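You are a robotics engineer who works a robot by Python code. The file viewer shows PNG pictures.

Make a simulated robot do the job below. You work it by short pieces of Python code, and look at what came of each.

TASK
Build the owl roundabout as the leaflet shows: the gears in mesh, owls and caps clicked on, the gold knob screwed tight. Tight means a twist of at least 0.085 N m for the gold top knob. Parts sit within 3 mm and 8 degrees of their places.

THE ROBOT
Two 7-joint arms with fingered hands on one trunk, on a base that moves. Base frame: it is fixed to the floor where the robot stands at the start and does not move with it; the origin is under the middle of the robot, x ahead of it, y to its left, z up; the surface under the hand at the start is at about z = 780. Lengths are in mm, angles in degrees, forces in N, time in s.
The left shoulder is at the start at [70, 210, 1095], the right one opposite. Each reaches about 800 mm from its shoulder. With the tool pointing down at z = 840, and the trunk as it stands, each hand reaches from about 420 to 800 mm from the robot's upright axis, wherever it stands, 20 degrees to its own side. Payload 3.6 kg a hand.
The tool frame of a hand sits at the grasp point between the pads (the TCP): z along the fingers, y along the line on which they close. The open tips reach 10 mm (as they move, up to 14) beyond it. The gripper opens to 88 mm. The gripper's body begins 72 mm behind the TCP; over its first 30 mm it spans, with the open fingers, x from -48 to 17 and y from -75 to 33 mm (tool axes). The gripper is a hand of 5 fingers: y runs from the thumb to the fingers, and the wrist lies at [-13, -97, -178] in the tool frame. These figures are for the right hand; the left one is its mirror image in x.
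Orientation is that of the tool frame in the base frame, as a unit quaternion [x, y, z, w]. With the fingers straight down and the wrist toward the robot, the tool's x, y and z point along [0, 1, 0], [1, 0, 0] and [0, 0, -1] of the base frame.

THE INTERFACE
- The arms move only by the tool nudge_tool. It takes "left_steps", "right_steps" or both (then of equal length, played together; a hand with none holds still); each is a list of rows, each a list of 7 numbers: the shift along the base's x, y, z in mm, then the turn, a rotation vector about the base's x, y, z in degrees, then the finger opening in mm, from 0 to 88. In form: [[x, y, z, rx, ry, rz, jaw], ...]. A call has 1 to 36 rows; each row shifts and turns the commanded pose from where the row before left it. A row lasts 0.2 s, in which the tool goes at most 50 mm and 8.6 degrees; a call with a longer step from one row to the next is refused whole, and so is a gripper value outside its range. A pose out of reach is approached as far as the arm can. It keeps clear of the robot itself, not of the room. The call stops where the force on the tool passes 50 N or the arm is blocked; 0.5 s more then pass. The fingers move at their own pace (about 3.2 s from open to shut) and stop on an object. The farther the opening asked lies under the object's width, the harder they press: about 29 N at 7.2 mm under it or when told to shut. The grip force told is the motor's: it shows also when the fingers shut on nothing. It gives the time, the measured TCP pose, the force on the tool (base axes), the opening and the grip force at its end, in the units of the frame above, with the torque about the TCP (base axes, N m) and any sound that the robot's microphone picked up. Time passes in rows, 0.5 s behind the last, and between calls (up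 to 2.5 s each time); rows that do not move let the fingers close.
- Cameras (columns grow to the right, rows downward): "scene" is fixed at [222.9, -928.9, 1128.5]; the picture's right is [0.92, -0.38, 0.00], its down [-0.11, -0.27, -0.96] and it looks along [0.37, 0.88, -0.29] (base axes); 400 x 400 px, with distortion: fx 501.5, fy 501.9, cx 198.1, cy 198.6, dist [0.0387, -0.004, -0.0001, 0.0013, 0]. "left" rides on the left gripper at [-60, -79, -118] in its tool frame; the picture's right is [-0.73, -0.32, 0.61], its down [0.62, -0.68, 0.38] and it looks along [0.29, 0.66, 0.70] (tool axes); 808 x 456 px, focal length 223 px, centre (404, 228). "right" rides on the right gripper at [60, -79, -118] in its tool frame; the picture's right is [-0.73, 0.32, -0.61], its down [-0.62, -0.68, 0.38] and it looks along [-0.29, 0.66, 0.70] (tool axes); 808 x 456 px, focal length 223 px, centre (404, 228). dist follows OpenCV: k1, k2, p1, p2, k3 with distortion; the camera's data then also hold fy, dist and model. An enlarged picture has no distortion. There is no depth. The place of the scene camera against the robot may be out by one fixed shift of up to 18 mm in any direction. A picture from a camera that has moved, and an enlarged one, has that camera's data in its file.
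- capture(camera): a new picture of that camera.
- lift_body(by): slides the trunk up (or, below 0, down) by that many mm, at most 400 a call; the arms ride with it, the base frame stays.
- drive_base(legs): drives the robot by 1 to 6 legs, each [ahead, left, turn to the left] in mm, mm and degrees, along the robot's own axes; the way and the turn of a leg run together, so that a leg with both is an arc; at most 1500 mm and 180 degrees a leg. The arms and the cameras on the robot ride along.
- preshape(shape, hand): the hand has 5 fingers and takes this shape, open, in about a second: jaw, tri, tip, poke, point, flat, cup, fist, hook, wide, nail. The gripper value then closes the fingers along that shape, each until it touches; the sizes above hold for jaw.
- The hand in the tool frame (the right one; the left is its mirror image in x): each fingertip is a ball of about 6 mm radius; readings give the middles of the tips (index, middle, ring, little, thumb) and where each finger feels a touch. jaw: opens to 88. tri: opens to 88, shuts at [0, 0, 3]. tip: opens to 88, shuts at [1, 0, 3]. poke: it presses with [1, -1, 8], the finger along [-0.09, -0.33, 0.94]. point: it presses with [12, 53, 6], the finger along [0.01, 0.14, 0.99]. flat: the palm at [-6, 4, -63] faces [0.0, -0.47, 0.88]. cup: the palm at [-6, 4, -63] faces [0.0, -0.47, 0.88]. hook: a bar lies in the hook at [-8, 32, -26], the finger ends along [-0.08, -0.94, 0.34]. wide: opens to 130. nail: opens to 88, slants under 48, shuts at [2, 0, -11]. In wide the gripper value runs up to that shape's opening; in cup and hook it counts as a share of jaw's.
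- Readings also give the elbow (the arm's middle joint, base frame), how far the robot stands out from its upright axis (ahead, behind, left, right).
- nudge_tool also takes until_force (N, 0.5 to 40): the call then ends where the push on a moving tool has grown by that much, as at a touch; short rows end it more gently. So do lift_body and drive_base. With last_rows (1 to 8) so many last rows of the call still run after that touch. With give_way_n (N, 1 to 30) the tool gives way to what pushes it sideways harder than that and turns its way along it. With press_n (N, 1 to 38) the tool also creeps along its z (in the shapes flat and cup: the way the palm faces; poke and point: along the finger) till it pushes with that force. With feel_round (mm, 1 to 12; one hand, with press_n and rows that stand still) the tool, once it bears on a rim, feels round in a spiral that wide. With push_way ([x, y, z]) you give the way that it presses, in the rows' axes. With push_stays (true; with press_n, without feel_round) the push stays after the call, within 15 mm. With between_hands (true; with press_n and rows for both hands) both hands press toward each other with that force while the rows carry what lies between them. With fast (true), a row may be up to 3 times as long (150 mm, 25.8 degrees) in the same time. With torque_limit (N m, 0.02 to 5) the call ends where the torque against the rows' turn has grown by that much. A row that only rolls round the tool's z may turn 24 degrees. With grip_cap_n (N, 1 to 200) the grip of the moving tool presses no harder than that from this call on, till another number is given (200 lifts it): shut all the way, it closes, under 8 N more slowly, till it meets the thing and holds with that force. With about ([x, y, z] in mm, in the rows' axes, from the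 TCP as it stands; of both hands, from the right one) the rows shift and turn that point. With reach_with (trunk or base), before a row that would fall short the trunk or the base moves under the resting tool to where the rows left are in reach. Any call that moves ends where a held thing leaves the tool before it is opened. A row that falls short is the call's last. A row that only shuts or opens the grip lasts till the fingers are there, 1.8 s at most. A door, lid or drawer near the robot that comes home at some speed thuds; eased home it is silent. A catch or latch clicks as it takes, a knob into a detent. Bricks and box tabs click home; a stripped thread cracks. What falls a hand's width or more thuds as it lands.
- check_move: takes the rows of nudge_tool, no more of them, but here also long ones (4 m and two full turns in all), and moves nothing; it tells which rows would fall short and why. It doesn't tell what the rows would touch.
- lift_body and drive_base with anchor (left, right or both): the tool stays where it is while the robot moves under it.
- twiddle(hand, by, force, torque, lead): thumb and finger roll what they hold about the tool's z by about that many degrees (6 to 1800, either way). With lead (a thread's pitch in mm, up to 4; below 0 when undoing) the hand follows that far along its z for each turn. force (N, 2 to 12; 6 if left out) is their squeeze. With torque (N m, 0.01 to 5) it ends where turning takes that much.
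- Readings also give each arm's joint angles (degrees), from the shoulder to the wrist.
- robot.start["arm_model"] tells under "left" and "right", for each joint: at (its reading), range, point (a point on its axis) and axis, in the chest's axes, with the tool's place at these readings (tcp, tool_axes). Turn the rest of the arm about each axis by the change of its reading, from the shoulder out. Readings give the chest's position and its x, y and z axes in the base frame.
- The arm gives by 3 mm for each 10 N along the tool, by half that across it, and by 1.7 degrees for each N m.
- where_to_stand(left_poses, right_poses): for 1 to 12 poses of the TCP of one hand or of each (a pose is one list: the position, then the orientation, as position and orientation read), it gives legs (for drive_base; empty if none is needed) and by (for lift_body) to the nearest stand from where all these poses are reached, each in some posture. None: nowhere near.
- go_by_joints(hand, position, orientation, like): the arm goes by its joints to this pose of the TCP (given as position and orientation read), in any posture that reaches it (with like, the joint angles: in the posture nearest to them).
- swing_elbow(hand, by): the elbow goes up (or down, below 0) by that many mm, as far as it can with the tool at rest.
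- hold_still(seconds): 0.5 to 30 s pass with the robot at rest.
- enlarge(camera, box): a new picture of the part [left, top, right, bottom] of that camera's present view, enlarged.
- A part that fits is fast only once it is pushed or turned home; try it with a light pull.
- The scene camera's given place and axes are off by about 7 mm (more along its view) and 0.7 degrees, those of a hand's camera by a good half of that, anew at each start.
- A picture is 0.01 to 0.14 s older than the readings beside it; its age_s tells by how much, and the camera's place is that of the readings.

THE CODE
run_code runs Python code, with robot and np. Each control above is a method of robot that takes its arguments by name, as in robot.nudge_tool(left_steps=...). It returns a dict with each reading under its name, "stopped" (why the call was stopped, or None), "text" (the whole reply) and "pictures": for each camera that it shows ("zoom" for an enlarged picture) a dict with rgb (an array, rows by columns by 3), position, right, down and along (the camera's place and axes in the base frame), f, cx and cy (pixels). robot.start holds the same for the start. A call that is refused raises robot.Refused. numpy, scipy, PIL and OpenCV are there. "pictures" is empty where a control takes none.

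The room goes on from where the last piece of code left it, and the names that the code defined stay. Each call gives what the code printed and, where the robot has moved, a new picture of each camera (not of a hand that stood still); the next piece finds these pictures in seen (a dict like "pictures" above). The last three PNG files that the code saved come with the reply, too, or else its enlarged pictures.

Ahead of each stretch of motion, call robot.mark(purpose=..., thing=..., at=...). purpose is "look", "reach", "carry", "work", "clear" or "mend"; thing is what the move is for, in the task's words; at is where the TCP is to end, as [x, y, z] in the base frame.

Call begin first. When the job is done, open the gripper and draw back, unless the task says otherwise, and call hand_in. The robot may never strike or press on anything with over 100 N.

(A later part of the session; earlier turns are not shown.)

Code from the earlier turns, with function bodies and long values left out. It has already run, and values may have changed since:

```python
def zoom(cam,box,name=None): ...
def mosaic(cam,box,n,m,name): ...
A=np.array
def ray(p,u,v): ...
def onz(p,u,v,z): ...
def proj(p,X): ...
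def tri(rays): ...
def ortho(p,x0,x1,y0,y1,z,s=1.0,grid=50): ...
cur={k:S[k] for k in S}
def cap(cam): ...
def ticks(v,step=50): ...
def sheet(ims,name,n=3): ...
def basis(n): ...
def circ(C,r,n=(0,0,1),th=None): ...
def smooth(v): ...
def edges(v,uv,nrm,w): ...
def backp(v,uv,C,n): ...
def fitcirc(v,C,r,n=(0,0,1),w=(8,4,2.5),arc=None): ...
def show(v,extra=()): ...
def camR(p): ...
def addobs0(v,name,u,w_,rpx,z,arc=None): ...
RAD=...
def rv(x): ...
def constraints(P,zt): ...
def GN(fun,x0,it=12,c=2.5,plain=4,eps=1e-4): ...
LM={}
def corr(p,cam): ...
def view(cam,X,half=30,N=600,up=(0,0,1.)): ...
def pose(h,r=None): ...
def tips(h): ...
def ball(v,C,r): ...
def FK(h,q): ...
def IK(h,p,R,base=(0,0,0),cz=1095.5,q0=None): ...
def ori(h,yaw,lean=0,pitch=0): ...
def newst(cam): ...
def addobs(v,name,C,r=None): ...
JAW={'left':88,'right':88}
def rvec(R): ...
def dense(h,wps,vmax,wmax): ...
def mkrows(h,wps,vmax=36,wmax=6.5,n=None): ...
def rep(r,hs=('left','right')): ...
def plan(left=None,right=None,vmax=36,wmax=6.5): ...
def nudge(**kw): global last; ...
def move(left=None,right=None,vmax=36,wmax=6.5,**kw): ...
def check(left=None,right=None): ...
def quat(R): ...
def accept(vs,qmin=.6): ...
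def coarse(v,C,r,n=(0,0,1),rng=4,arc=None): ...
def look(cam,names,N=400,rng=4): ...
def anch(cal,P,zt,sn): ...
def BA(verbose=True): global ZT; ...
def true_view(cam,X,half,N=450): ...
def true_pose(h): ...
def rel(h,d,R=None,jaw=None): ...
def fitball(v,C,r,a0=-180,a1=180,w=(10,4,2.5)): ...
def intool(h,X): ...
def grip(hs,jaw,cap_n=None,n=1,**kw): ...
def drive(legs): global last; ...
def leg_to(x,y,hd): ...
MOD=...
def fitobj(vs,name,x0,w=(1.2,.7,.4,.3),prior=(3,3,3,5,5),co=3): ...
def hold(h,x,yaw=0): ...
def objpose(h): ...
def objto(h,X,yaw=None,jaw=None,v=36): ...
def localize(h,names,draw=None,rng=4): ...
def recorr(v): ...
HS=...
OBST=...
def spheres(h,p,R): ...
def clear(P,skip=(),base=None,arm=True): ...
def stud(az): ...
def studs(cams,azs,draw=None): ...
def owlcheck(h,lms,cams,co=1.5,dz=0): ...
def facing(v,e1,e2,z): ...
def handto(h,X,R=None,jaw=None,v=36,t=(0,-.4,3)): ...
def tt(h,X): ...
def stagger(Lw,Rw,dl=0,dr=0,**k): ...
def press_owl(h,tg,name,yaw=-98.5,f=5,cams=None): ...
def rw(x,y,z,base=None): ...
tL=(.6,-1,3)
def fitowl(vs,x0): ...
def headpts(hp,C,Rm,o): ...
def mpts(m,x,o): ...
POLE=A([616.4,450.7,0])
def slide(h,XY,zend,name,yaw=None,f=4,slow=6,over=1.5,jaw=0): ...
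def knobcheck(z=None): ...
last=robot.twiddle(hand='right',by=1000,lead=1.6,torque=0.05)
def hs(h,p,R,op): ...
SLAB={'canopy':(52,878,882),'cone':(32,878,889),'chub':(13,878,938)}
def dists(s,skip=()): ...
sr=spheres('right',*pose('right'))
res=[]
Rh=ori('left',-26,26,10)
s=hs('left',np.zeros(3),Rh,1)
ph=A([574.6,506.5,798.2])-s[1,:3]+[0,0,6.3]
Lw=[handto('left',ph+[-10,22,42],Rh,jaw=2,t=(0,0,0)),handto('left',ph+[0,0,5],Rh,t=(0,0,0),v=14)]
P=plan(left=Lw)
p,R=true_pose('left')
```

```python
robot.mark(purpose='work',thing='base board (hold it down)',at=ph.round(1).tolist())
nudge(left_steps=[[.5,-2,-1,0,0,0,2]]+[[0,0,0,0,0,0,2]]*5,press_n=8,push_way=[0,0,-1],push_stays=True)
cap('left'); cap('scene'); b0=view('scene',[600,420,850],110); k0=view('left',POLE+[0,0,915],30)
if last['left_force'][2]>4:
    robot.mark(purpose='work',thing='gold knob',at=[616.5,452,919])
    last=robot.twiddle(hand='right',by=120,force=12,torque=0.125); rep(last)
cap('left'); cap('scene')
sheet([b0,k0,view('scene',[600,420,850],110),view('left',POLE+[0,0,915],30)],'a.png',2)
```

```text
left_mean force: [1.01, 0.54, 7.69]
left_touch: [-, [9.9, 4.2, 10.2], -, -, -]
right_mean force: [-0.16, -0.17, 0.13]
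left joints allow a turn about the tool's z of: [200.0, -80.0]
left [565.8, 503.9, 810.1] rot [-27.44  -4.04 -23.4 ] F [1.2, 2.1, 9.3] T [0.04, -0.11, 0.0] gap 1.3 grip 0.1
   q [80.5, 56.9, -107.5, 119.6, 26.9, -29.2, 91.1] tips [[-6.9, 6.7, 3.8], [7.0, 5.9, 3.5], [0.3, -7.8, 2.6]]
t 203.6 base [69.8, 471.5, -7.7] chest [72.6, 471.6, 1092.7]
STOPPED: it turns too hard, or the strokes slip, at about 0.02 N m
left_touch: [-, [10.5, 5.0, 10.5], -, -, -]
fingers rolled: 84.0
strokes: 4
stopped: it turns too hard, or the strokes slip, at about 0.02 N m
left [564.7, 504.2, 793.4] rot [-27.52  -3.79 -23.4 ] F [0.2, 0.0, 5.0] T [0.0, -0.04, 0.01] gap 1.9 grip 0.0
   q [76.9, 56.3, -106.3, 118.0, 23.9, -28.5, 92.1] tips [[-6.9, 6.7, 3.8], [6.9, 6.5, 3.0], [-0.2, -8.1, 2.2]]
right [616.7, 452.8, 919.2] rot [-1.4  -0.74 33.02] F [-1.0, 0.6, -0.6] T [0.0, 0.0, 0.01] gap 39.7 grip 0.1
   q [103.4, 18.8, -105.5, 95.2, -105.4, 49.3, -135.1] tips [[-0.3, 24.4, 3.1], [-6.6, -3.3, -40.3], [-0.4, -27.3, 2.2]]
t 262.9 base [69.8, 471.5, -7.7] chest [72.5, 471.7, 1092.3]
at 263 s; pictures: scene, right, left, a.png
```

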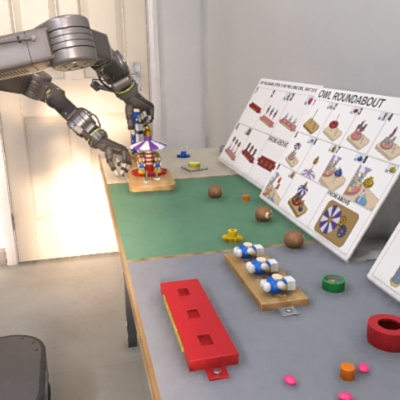

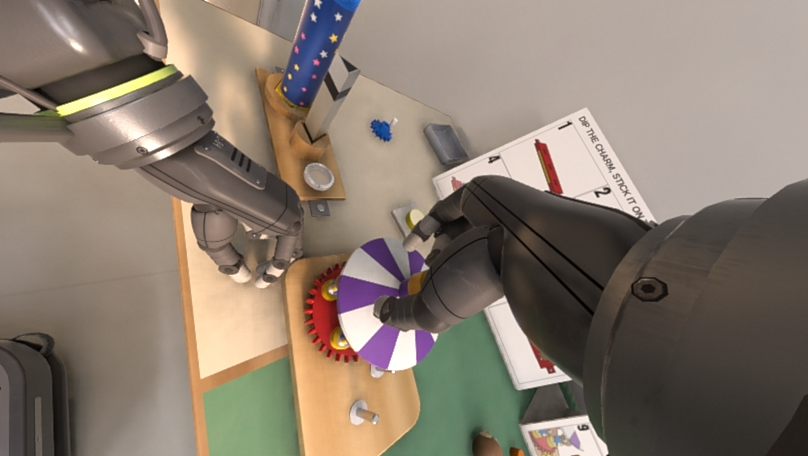

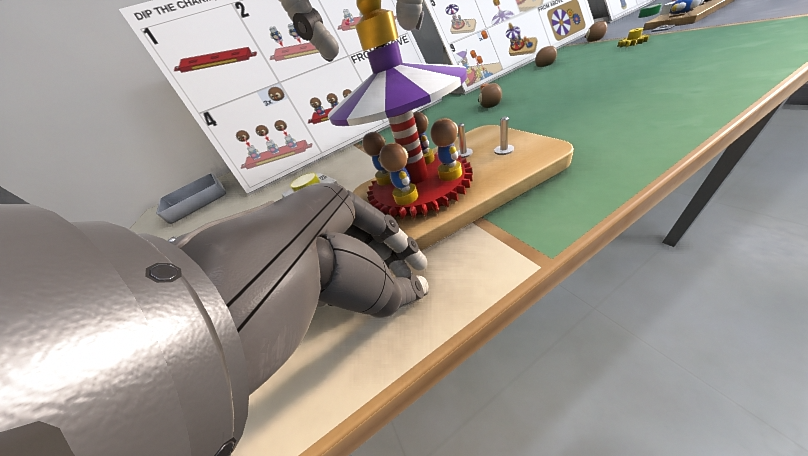

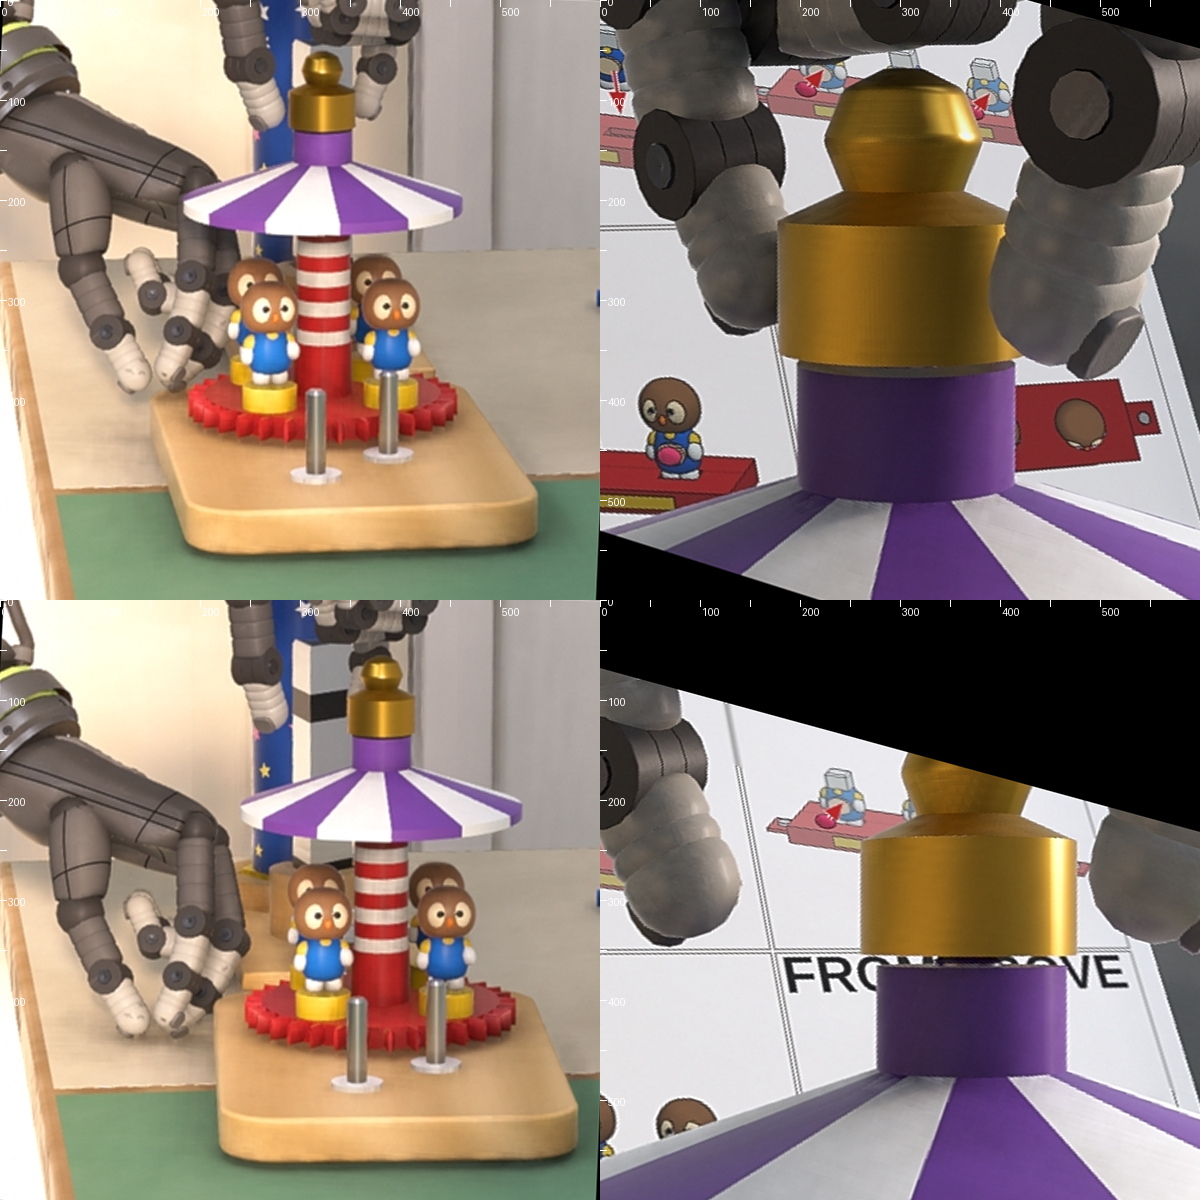

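```python
localize('right',['blutop','c1bot']); localize('left',['yeltop']); cap('scene')
pl_,pr_=corr(cur['left'],'left'),corr(cur['right'],'right'); sv=view('scene',[600,420,850],110)
B2=tri([ray(pl_,504,149),ray(pr_,359,412),ray(sv,357,482)]); A2=tri([ray(pl_,465,153),ray(sv,436,464)]); K2=tri([ray(pl_,384,44),ray(pr_,408,286),ray(sv,382,134)]); print(B2,A2,K2)
LM['wA2']=A([*A2[0][:2],LM['wA'][2]]); LM['wB2']=A([*B2[0][:2],LM['wA'][2]]); RAD['wA2']=RAD['wB2']=9
MOD['axle']=dict(c=[(0,9,'n'),(30.2,2.1,'t'),(-1.5,9,'b')],s=[(2,27,3.5)])
vB=[true_view(c,LM['wB2']+[0,0,14],25,400) for c in['left','right','scene']]; xB=fitobj(vB,'axle',[*LM['wB2'],0,0],prior=(5,5,.1,.01,.01),co=4)
vA=[true_view(c,LM['wA2']+[0,0,14],25,400) for c in['left','scene']]; xA=fitobj(vA,'axle',[*LM['wA2'],0,0],prior=(5,5,.1,.01,.01),co=4)
vC=[true_view(c,[*K2[0][:2],895],65,600) for c in['left','right','scene']]; xC=fitobj(vC,'can',[*K2[0][:2],878,0,0],co=5)
sheet([show(v) for v in vB+vA],'a.png',5); sheet([show(v) for v in vC],'b.png')
```

```text
blutop d [0.61 0.38 0.  ] r 9.0 q 0.92
c1bot out
right station [-0.14 -0.06 -0.19] [-0.01  0.01  0.  ] chi 0.1 1
yeltop d [-2.11  3.61  0.  ] r 8.99 q 0.96
left station [0.43 0.14 0.24] [-0.04  0.    0.06] chi 1.2 1
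(array([600.17, 345.23, 799.51]), [0.52, 0.63, 0.22]) (array([634.31, 362.52, 798.99]), [0.49, 0.49]) (array([631.39, 434.13, 907.23]), [4.05, 5.07, 4.1])
axle [600.08 345.77 800.13   0.    -0.  ] q [0.78, 0.71, 0.25] sd [0.04 0.06 0.05 0.01 0.01]
axle [635.01 364.21 799.95   0.     0.  ] q [0.56, 0.38] sd [0.05 0.07 0.05 0.01 0.01]
can [634.37 430.97 878.23   0.45  -0.14] q [0.52, 0.19, 0.48] sd [0.07 0.07 0.03 0.07 0.09]
at 263 s; pictures: a.png, b.png
```

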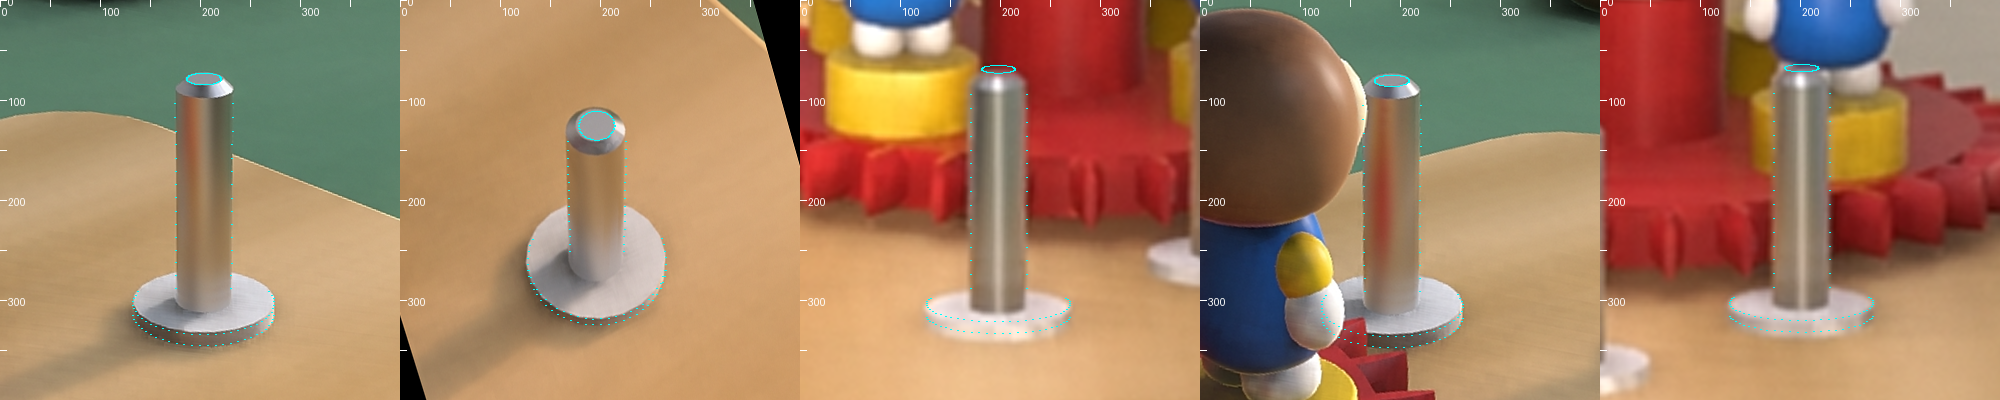

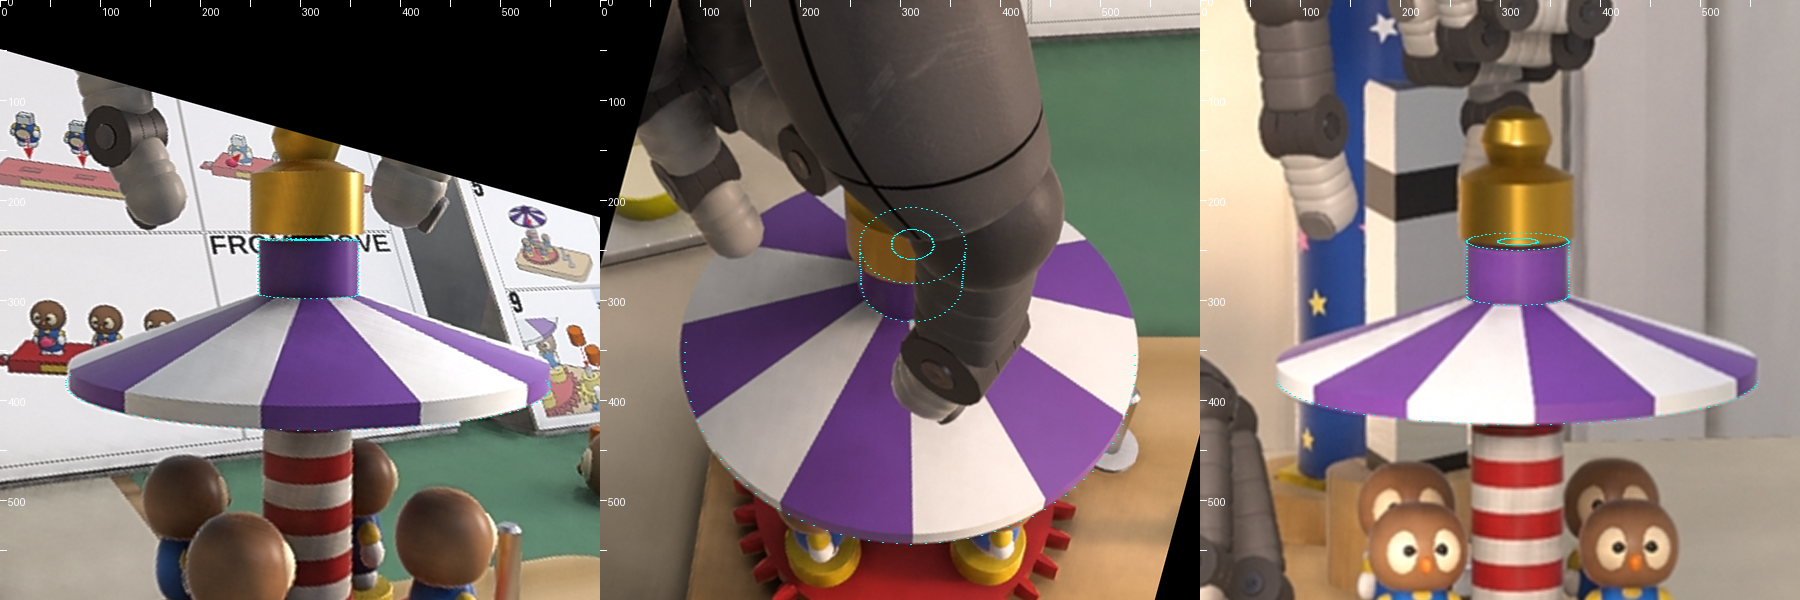

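```python
POLE=A([634.4,431.0,0]); LM['wA2']=A([635.0,364.2,799.7]); LM['wB2']=A([600.1,345.6,799.7])
def setobst():
    for n in['owlA','owlB','owlC','owlD','sleeve']: OBST.pop(n,None)
    OBST.update(pole=(*POLE[:2],921,4),gear=(*POLE[:2],807.7,50),owls=(*POLE[:2],855,43),A=(*LM['wA2'][:2],830,3.5),B=(*LM['wB2'][:2],830,3.5))
setobst()
def clear(P,skip=(),base=None,arm=True,lim=25):
    base=base or last['robot x, y, heading']; res={}; tr={}
    for k,rows in P.items():
        h=k[:-6]; p,R=pose(h); q=last[h+'_joint angles']; tr[h]=[]; op=last[h+'_finger_gap']; holding=last[h+'_grip_force']>2
        for i,r in enumerate(rows):
            p=p+r[:3]; R=rv(r[3:6])@R
            if not(holding and r[6]<op): op+=np.clip(r[6]-op,-5.5,5.5)
            s=hs(h,p,R,op)
            if arm:
                q,e=IK(h,p,R,base,last['chest position'][2],q); pts=FK(h,q)[2]@rv([0,0,base[2]]).T+[base[0]+3,base[1],last['chest position'][2]-3]
                s=np.vstack([s]+[np.r_[pts[5]+(pts[3]-pts[5])*t,52] for t in np.linspace(.15,1,7)])
            tr[h].append(s)
            for n,d in dists(s,skip).items():
                if d<res.get((h,n),(lim,))[0]: res[h,n]=(round(float(d)),i)
    for h in JAW:
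        if h not in tr: tr[h]=[spheres(h,*pose(h))]*len(next(iter(P.values())))
    d=[(np.linalg.norm(a[:,None,:3]-b[None,:,:3],axis=-1)-a[:,None,3]-b[None,:,3]).min() for a,b in zip(tr['left'],tr['right'])]
    print(res,'hands',round(min(d)),int(np.argmin(d)),'end',round(d[-1]),'rows',len(d))
JAW['right']=40
pl,Rl=pose('left'); pr,Rr=pose('right'); Rb=ori('right',-12,10); PB=A([633,323,798.2]); KN=POLE+[0,0,909.2+7.3]; Rn=ori('left',-25)
Rw=[(pr+[0,2,38],Rr,40,18),([630,350,950],ori('right',0,5),6),handto('right',PB+[0,0,45],Rb,t=(0,0,3)),handto('right',PB+[0,0,10.5],Rb,t=(0,0,3),v=14)]
Lw=[(pl+[-8,14,35],Rl,20,18),([570,505,935],ori('left',-25,10,3),38),handto('left',KN+[-4,5,34],Rn,t=tL),handto('left',KN,Rn,t=tL,v=12)]
P=stagger(Lw,Rw,dl=0); clear(P)
lr=mkrows('left',Lw); lr=lr[:3]+[[0]*6+[20]]*4+lr[3:]; rr=mkrows('right',Rw); rr+=[[0]*6+[6]]*(len(lr)-len(rr)); P=dict(left_steps=lr,right_steps=rr); clear(P)
print(robot.check_move(**P)['text'])
P2=dict(left_steps=lr+[[0,0,0,0,0,-5,38]]*10,right_steps=rr+[[0]*6+[6]]*10); print(robot.check_move(**P2)['text'])
```

```text
{('left', 'pole'): (12, 12), ('left', 'chub'): (0, 7), ('left', 'cone'): (19, 12), ('right', 'pole'): (20, 0), ('right', 'chub'): (7, 4), ('right', 'B'): (12, 14)} hands -20 8 end 36 rows 15
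{('left', 'pole'): (12, 16), ('left', 'chub'): (0, 11), ('left', 'cone'): (19, 16), ('right', 'pole'): (20, 0), ('right', 'chub'): (7, 4), ('right', 'B'): (12, 14)} hands 36 16 end 36 rows 17
every row is in reach
left fingertips at the last pose, as now bent (base frame): [[638.0, 421.0, 913.0], [644.0, 433.0, 914.0], [638.0, 451.0, 964.0], [641.0, 461.0, 968.0], [627.0, 433.0, 915.0]]
right fingertips at the last pose, as now bent (base frame): [[657.0, 318.0, 809.0], [627.0, 310.0, 850.0], [621.0, 296.0, 855.0], [618.0, 286.0, 858.0], [606.0, 329.0, 810.0]]
every row is in reach
left fingertips at the last pose, as now bent (base frame): [[630.0, 421.0, 913.0], [643.0, 425.0, 914.0], [653.0, 441.0, 964.0], [663.0, 445.0, 968.0], [632.0, 438.0, 915.0]]
right fingertips at the last pose, as now bent (base frame): [[657.0, 318.0, 809.0], [627.0, 310.0, 850.0], [621.0, 296.0, 855.0], [618.0, 286.0, 858.0], [606.0, 329.0, 810.0]]
at 263 s; pictures: scene
```

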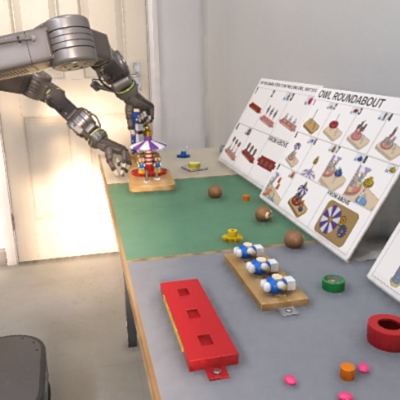

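```python
Lw=[(pl+[-8,14,35],Rl,20,18),([570,505,950],ori('left',-25,10,3),38),handto('left',KN+[-4,5,44],Rn,t=tL),handto('left',KN,Rn,t=tL,v=13)]
lr=mkrows('left',Lw); lr=lr[:3]+[[0]*6+[20]]*4+lr[3:]; rr=mkrows('right',Rw); rr+=[[0]*6+[6]]*(len(lr)-len(rr)); P=dict(left_steps=lr,right_steps=rr); clear(P,arm=False)
robot.mark(purpose='mend',thing='gold knob and base board (new hold)',at=Lw[-1][0].round(1).tolist())
nudge(**P)
localize('left',['wB2','wA2','yeltop','c1bot','glue']); localize('right',['wB2','wA2','c1bot','glue']); cap('scene')
vb=[true_view(c,KN,36,600) for c in['left','scene']]
xk=fitobj(vb[:1],'knob',[*POLE[:2],909.2,0,0],prior=(3,3,.1,.1,.1),co=3); e=tt('left',xk[:3]+[0,0,7.3]); print(e)
p,R=true_pose('right'); print((A(last['right_fingertips'])@R.T+p)[[0,4]])
sheet([show(v) for v in vb]+[view('right',PB,60)],'a.png')
```

```text
{('left', 'chub'): (3, 17), ('left', 'pole'): (12, 17), ('left', 'cone'): (19, 17), ('right', 'pole'): (20, 0), ('right', 'chub'): (7, 4), ('right', 'B'): (12, 14)} hands 36 17 end 36 rows 18
left joints allow a turn about the tool's z of: [100.0, -90.0]
right joints allow a turn about the tool's z of: [70.0, -40.0]
left [634.7, 430.7, 918.0] rot [ -0.33   0.16 -24.91] F [0.1, 0.6, 0.3] T [0.01, -0.02, 0.0] gap 37.1 grip 0.0
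   q [107.0, 27.9, -110.7, 101.1, 67.8, -55.2, 66.8] tips [[-7.2, 25.1, 4.4], [6.7, 25.3, 3.9], [-0.2, -25.6, 1.9]]
right [630.6, 323.0, 811.5] rot [ 10.41  -0.98 -12.04] F [-0.2, 0.8, 0.9] T [-0.01, 0.01, -0.01] gap 5.5 grip 0.0
   q [92.8, 31.9, -113.0, 100.0, -132.2, 54.0, -83.5] tips [[0.3, 9.4, 4.1], [-6.6, -3.3, -40.3], [-0.5, -10.2, 3.3]]
t 268.0 base [69.8, 471.5, -7.7] chest [72.9, 471.0, 1090.8]
wB2 d [-0.27 -0.16  0.  ] r 9.01 q 0.64
wA2 d [-0.21  0.06  0.  ] r 8.99 q 0.72
yeltop out
c1bot d [-0.7  -0.02  0.  ] r 8.05 q 0.99
glue d [-1.07 -0.28  0.  ] r 20.69 q 0.07
skip glue
left station [ 0.14  0.09 -0.05] [-0.02 -0.02  0.05] chi 2.2 3
wB2 d [-0.06  0.61  0.  ] r 9.07 q 0.72
wA2 d [0.3  0.94 0.  ] r 9.06 q 0.82
c1bot d [ 8.15 -3.48  0.  ] r 10.64 q 0.17
glue d [4.54 7.4  0.  ] r 19.14 q 0.11
skip c1bot
skip glue
right station [ 0.23 -0.84 -0.82] [-0.01  0.   -0.02] chi 5.7 2
knob [634.46 430.93 909.17  -0.    -0.03] q [0.8] sd [0.11 0.05 0.13 0.1  0.13]
[-0.07 -0.41  1.5 ]
[[640.21 321.16 806.69]
 [620.85 324.35 807.37]]
at 268 s; pictures: scene, right, left, a.png
```

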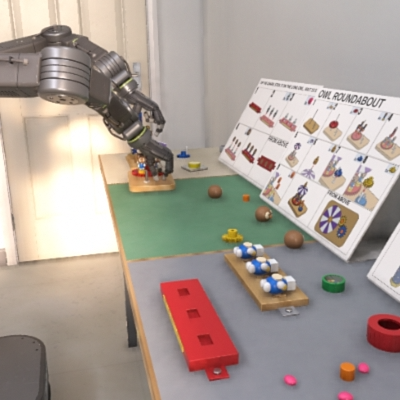

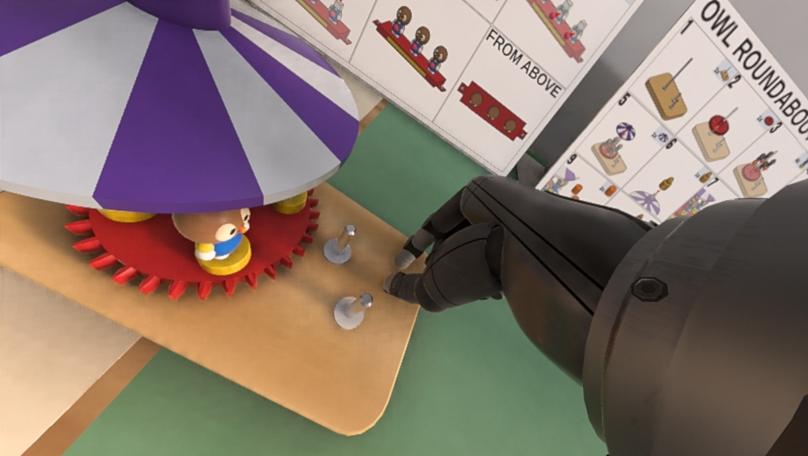

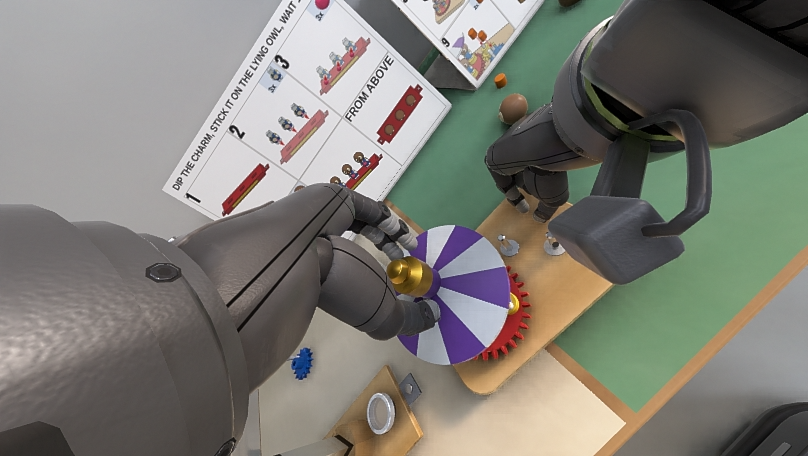

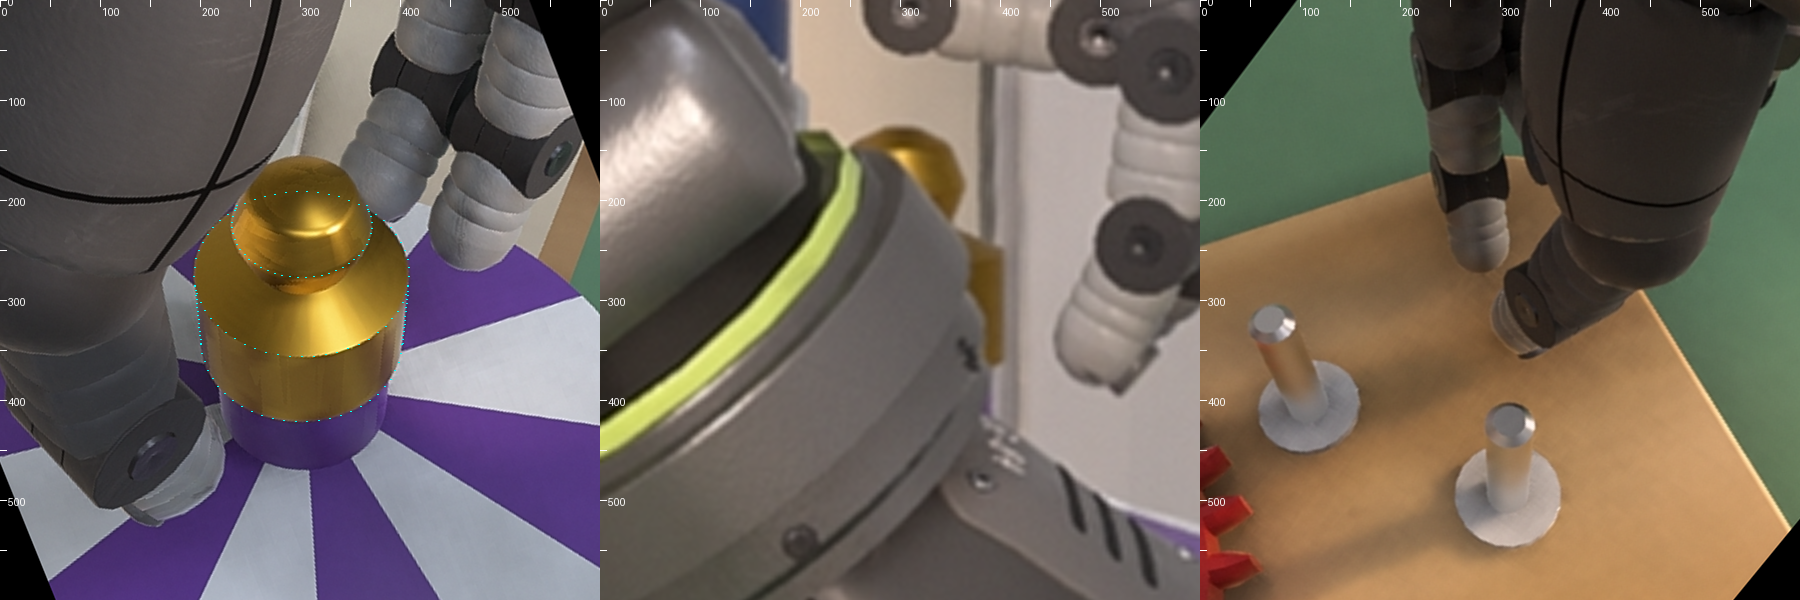

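```python
robot.mark(purpose='work',thing='base board (hold it down)',at=[632,326,808])
nudge(right_steps=[[1.5,3,-.5,0,0,0,6]]+[[0,0,0,0,0,0,6]]*5,press_n=12,push_way=[0,0,-1],push_stays=True)
d=true_pose('left')[1]@A([-.8,0,0])
robot.mark(purpose='work',thing='gold knob',at=[634.4,430,919])
nudge(left_steps=[[float(d[0]),float(d[1]),1,0,0,0,38],[0,0,0,0,0,0,0]],grip_cap_n=16); rep(last,['right'])
localize('left',['wB2','wA2','c1bot']); cap('right'); cap('scene')
vb=[true_view('left',KN,36,600)]
xk=fitobj(vb,'knob',[*POLE[:2],909.2,0,0],prior=(3,3,.1,.1,.1),co=3); e=tt('left',xk[:3]+[0,0,7.3]); print(e)
sheet([show(v) for v in vb]+[view('right',PB,60),view('scene',[620,380,820],80)],'a.png')
```

```text
left_mean force: [-0.12, -0.06, -0.01]
right_mean force: [-1.97, -1.09, 11.55]
right_touch: [[-3.8, 8.6, 8.8], -, -, -, [-5.7, -11.5, 9.0]]
right joints allow a turn about the tool's z of: [60.0, -40.0]
right [633.9, 325.1, 808.8] rot [ 10.41  -0.98 -12.04] F [-1.2, -1.4, 12.3] T [-0.08, 0.09, 0.02] gap 7.0 grip 0.1
   q [92.1, 31.0, -113.0, 98.6, -132.4, 53.6, -83.7] tips [[0.3, 9.4, 4.1], [-6.6, -3.3, -40.3], [-1.0, -10.4, 1.4]]
t 269.4 base [69.7, 471.5, -7.7] chest [70.9, 470.9, 1091.0]
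left_touch: [[-4.7, 8.4, 2.8], [7.0, 10.8, 4.2], -, -, [0.5, -11.8, 1.9]]
right_touch: [-, -, -, -, [-4.6, -10.8, 10.6]]
left joints allow a turn about the tool's z of: [100.0, -90.0]
left [634.9, 428.3, 917.8] rot [ -0.33   0.   -24.91] F [1.2, -1.5, -0.1] T [-0.04, -0.07, -0.03] gap 16.7 grip 11.5
   q [106.9, 27.6, -110.6, 100.7, 67.9, -55.2, 66.7] tips [[-7.9, 11.2, 3.3], [8.1, 14.5, 4.1], [0.1, -16.3, 2.0]]
t 271.5 base [69.8, 471.5, -7.7] chest [71.8, 470.1, 1092.7]
left_touch: [[-4.7, 8.4, 2.8], [7.0, 10.8, 4.2], -, -, [0.5, -11.8, 1.9]]
right_touch: [-, -, -, -, [-4.6, -10.8, 10.6]]
left joints allow a turn about the tool's z of: [100.0, -90.0]
right [634.6, 324.0, 807.9] rot [ 10.41  -0.98 -12.04] F [-2.3, -4.0, 12.4] T [-0.09, 0.19, 0.04] gap 4.6 grip 0.0
   q [92.2, 31.1, -112.9, 98.7, -132.2, 53.6, -83.8] tips [[0.3, 9.4, 4.1], [-6.6, -3.3, -40.3], [-0.2, -10.3, 2.7]]
t 271.5 base [69.8, 471.5, -7.7] chest [71.8, 470.1, 1092.7]
wB2 d [-1.67 -0.03  0.  ] r 9.02 q 0.17
wA2 d [-1.53  0.21  0.  ] r 9.0 q 0.81
c1bot d [-1.97 -0.35  0.  ] r 8.06 q 0.96
skip wB2
left station [ 1.35 -0.32 -0.14] [ 0.   -0.03  0.1 ] chi 7.3 2
knob [634.45 430.95 909.19   0.01  -0.01] q [0.53] sd [0.11 0.05 0.1  0.1  0.1 ]
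[ 1.77 -2.83  1.2 ]
at 271 s; pictures: scene, right, left, a.png
```

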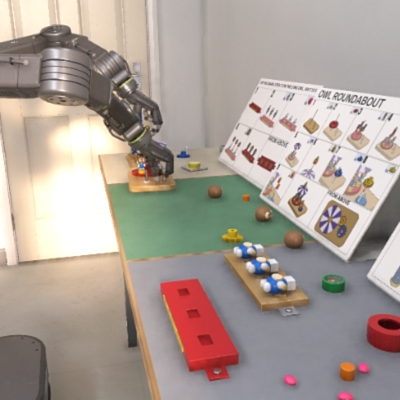

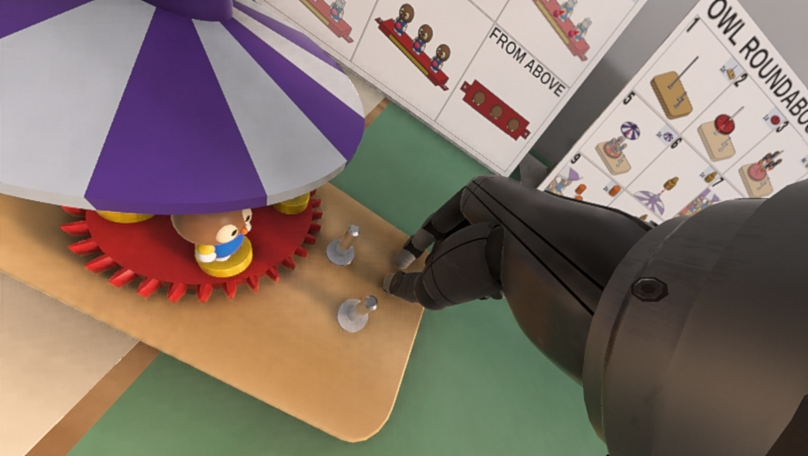

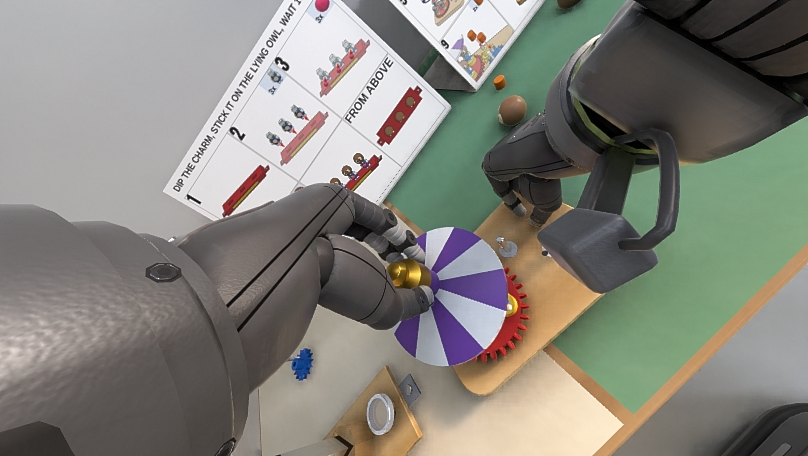

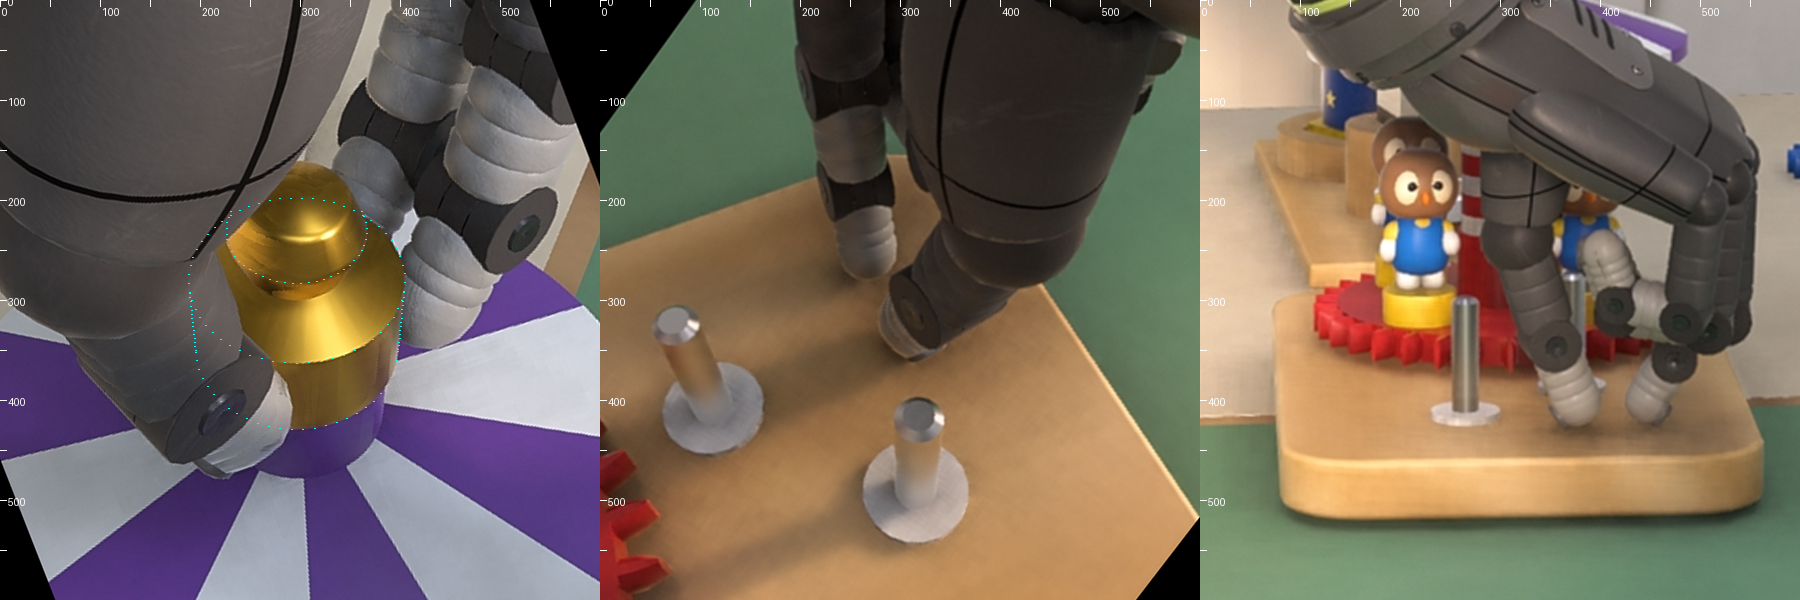

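```python
ab=true_pose('left')[1]@A([1.5,-2.2,0])
r=nudge(left_steps=[[0,0,0,0,0,-2,0]]*22,about=[float(x) for x in ab],torque_limit=0.13); rep(last,['right'])
localize('left',['c1bot']); cap('right'); cap('scene')
vs=look('scene',['wB2'])
for v in vs:
    n,C,rr,q,r_=v['fit']; print(n,'lateral',(C-LM[n])@v['right'])
sheet([view('left',KN,36),view('right',PB,60),view('scene',[620,380,820],80)],'a.png')
```

```text
STOPPED: stopped in row 9 (left hand): the torque grew by the amount asked; the commanded pose is now the measured one
left_touch: [[-4.9, 9.3, 3.1], [6.6, 11.5, 4.1], -, -, [-1.3, -12.4, 1.2]]
right_touch: [[-4.2, 10.1, 9.7], -, -, -, [-3.9, -9.5, 9.0]]
left joints allow a turn about the tool's z of: [80.0, -110.0]
stopped in row 9 (left hand): the torque grew by the amount asked; the commanded pose is now the measured one
left [631.1, 429.7, 917.8] rot [  0.17  -0.17 -40.97] F [1.2, -0.8, 0.2] T [0.03, -0.03, 0.14] gap 15.1 grip 16.2
   q [105.9, 30.4, -109.9, 99.0, 76.1, -46.7, 44.1] tips [[-7.1, 10.1, 3.1], [9.7, 13.6, 3.7], [-2.7, -14.8, 1.8]]
t 274.1 base [69.8, 471.5, -7.7] chest [72.2, 470.6, 1093.0]
STOPPED: stopped in row 9 (left hand): the torque grew by the amount asked; the commanded pose is now the measured one
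left_touch: [[-4.9, 9.3, 3.1], [6.6, 11.5, 4.1], -, -, [-1.3, -12.4, 1.2]]
right_touch: [[-4.2, 10.1, 9.7], -, -, -, [-3.9, -9.5, 9.0]]
left joints allow a turn about the tool's z of: [80.0, -110.0]
stopped in row 9 (left hand): the torque grew by the amount asked; the commanded pose is now the measured one
right [634.5, 325.6, 807.6] rot [ 10.49  -1.06 -12.04] F [-1.2, -1.3, 10.2] T [-0.03, -0.01, 0.01] gap 7.8 grip 0.2
   q [92.0, 31.0, -112.9, 98.7, -132.6, 53.6, -83.5] tips [[0.3, 9.4, 4.1], [-6.6, -3.3, -40.3], [0.6, -9.1, 1.2]]
t 274.1 base [69.8, 471.5, -7.7] chest [72.2, 470.6, 1093.0]
c1bot d [-1.74  2.31  0.  ] r 8.01 q 0.88
left station [ 0.39 -0.55  0.73] [-0.06 -0.03  0.01] chi 2.5 1
wB2 d [0.1 0.1 0. ] r 8.97 q 0.71
wB2 lateral 0.06878395292906062
at 274 s; pictures: scene, right, left, a.png
```

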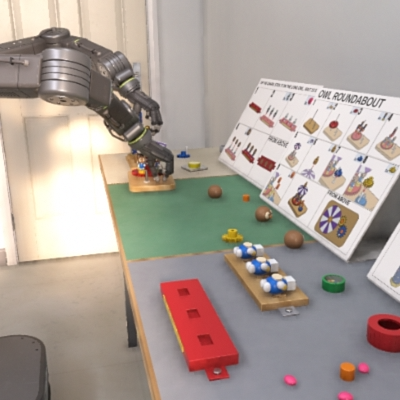

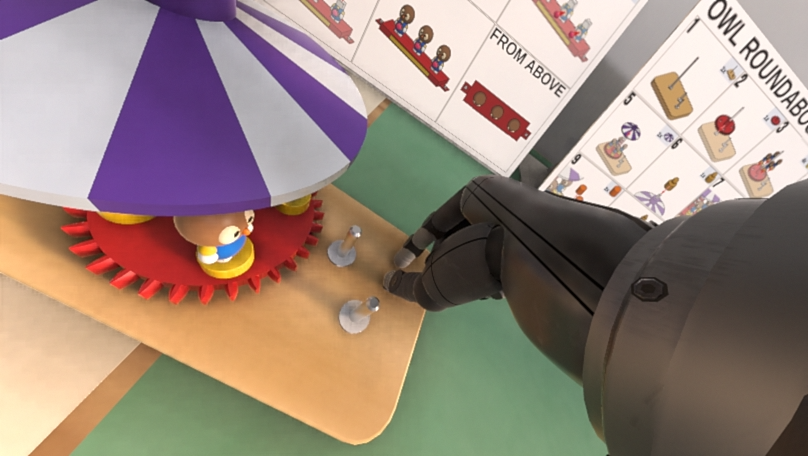

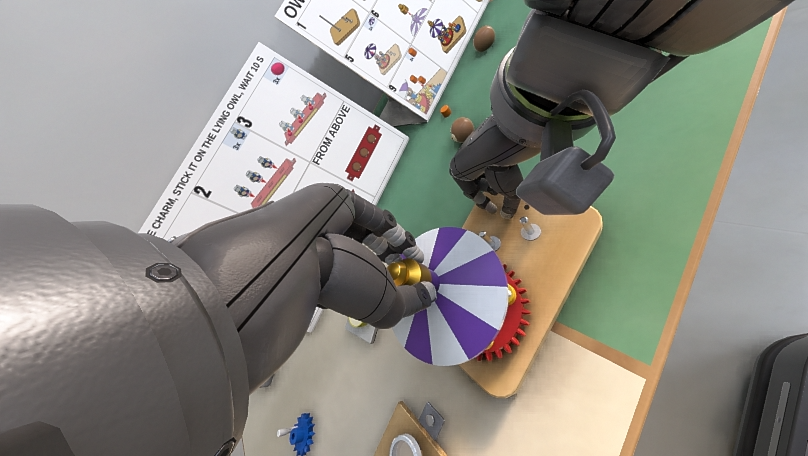

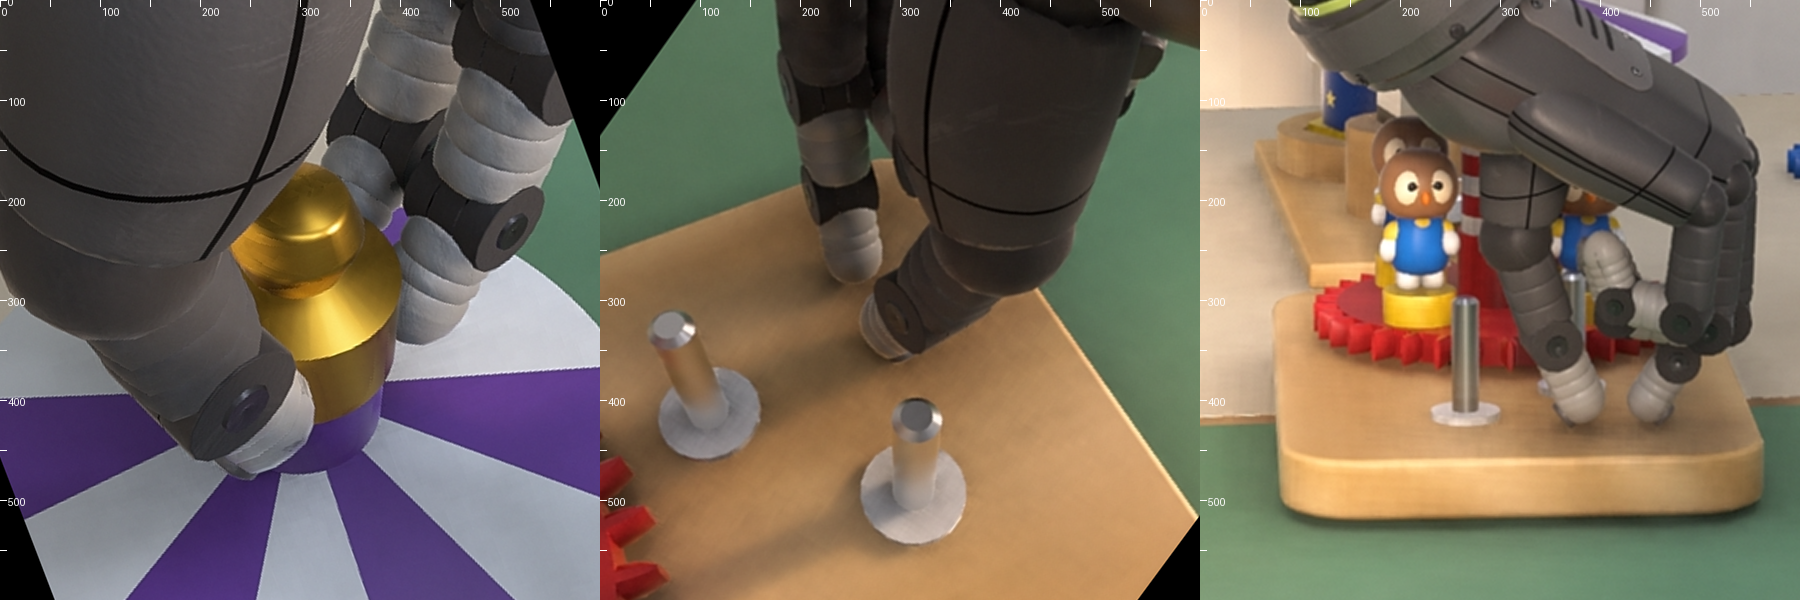

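```python
ts=[]
for i in range(3):
    last=robot.hold_still(seconds=0.5); ts.append(last['left_wrist_torque'][2]); print(last['left_wrist_torque'],last['left_force'],last['right_force'],'heard' in last['text'])
print(np.mean(ts))
robot.mark(purpose='clear',thing='gold knob',at=[640,440,960])
if np.mean(ts)>0.1:
    grip('left',38); nudge(right_steps=[[0,0,3,0,0,0,6],[0,0,6,0,0,0,6]])
localize('left',['wA2','wB2','c1bot','blutop']); cap('scene')
BG=LM['blutop']; vb=[true_view(c,BG-[0,0,2],35,600) for c in['left','scene']]
sheet(vb,'a.png'); print(BG)
```

```text
[-0.02, -0.09, 0.13] [2.1, -0.6, 0.3] [-2.9, 0.2, 7.7] False
[-0.05, -0.04, 0.16] [0.3, -1.6, -0.3] [0.3, -0.3, 10.9] False
[0.0, -0.03, 0.19] [-0.3, -2.1, 0.7] [1.8, 1.4, 11.8] False
0.16
left_mean force: [0.14, -0.31, 0.09]
right_mean force: [1.86, 0.13, 12.55]
right_touch: [[-4.1, 9.9, 8.8], -, -, -, [-4.7, -11.8, 9.2]]
left joints allow a turn about the tool's z of: [80.0, -110.0]
left [633.0, 428.0, 917.6] rot [  0.08  -0.08 -41.23] F [0.4, 0.7, 0.4] T [0.02, 0.0, 0.01] gap 38.7 grip 0.0
   q [105.8, 30.2, -109.8, 98.7, 76.5, -46.7, 43.7] tips [[-6.9, 25.0, 2.7], [8.3, 24.7, 2.1], [0.2, -26.3, 1.7]]
t 278.4 base [69.8, 471.5, -7.7] chest [72.4, 470.5, 1091.2]
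right joints allow a turn about the tool's z of: [60.0, -40.0]
right [633.9, 326.3, 812.1] rot [ 10.48  -0.89 -12.11] F [0.7, 0.4, 0.3] T [-0.02, -0.03, 0.03] gap 5.6 grip 0.1
   q [92.6, 31.3, -112.7, 99.4, -132.1, 54.2, -83.6] tips [[2.2, 8.4, 3.8], [-6.7, -3.1, -40.1], [0.1, -12.7, 3.3]]
t 279.4 base [69.7, 471.5, -7.7] chest [73.7, 469.8, 1091.1]
wA2 d [-2.12  0.97  0.  ] r 9.0 q 0.43
wB2 d [-2.17  0.8   0.  ] r 8.98 q 0.75
c1bot d [-2.67  0.88  0.  ] r 8.05 q 0.83
blutop d [-3.18 -0.86  0.  ] r 8.99 q 0.88
skip wA2
left station [ 1.77 -0.66  0.7 ] [ 0.04 -0.03  0.03] chi 8.7 3
[839.68 690.61 799.68]
at 279 s; pictures: scene, right, left, a.png
```

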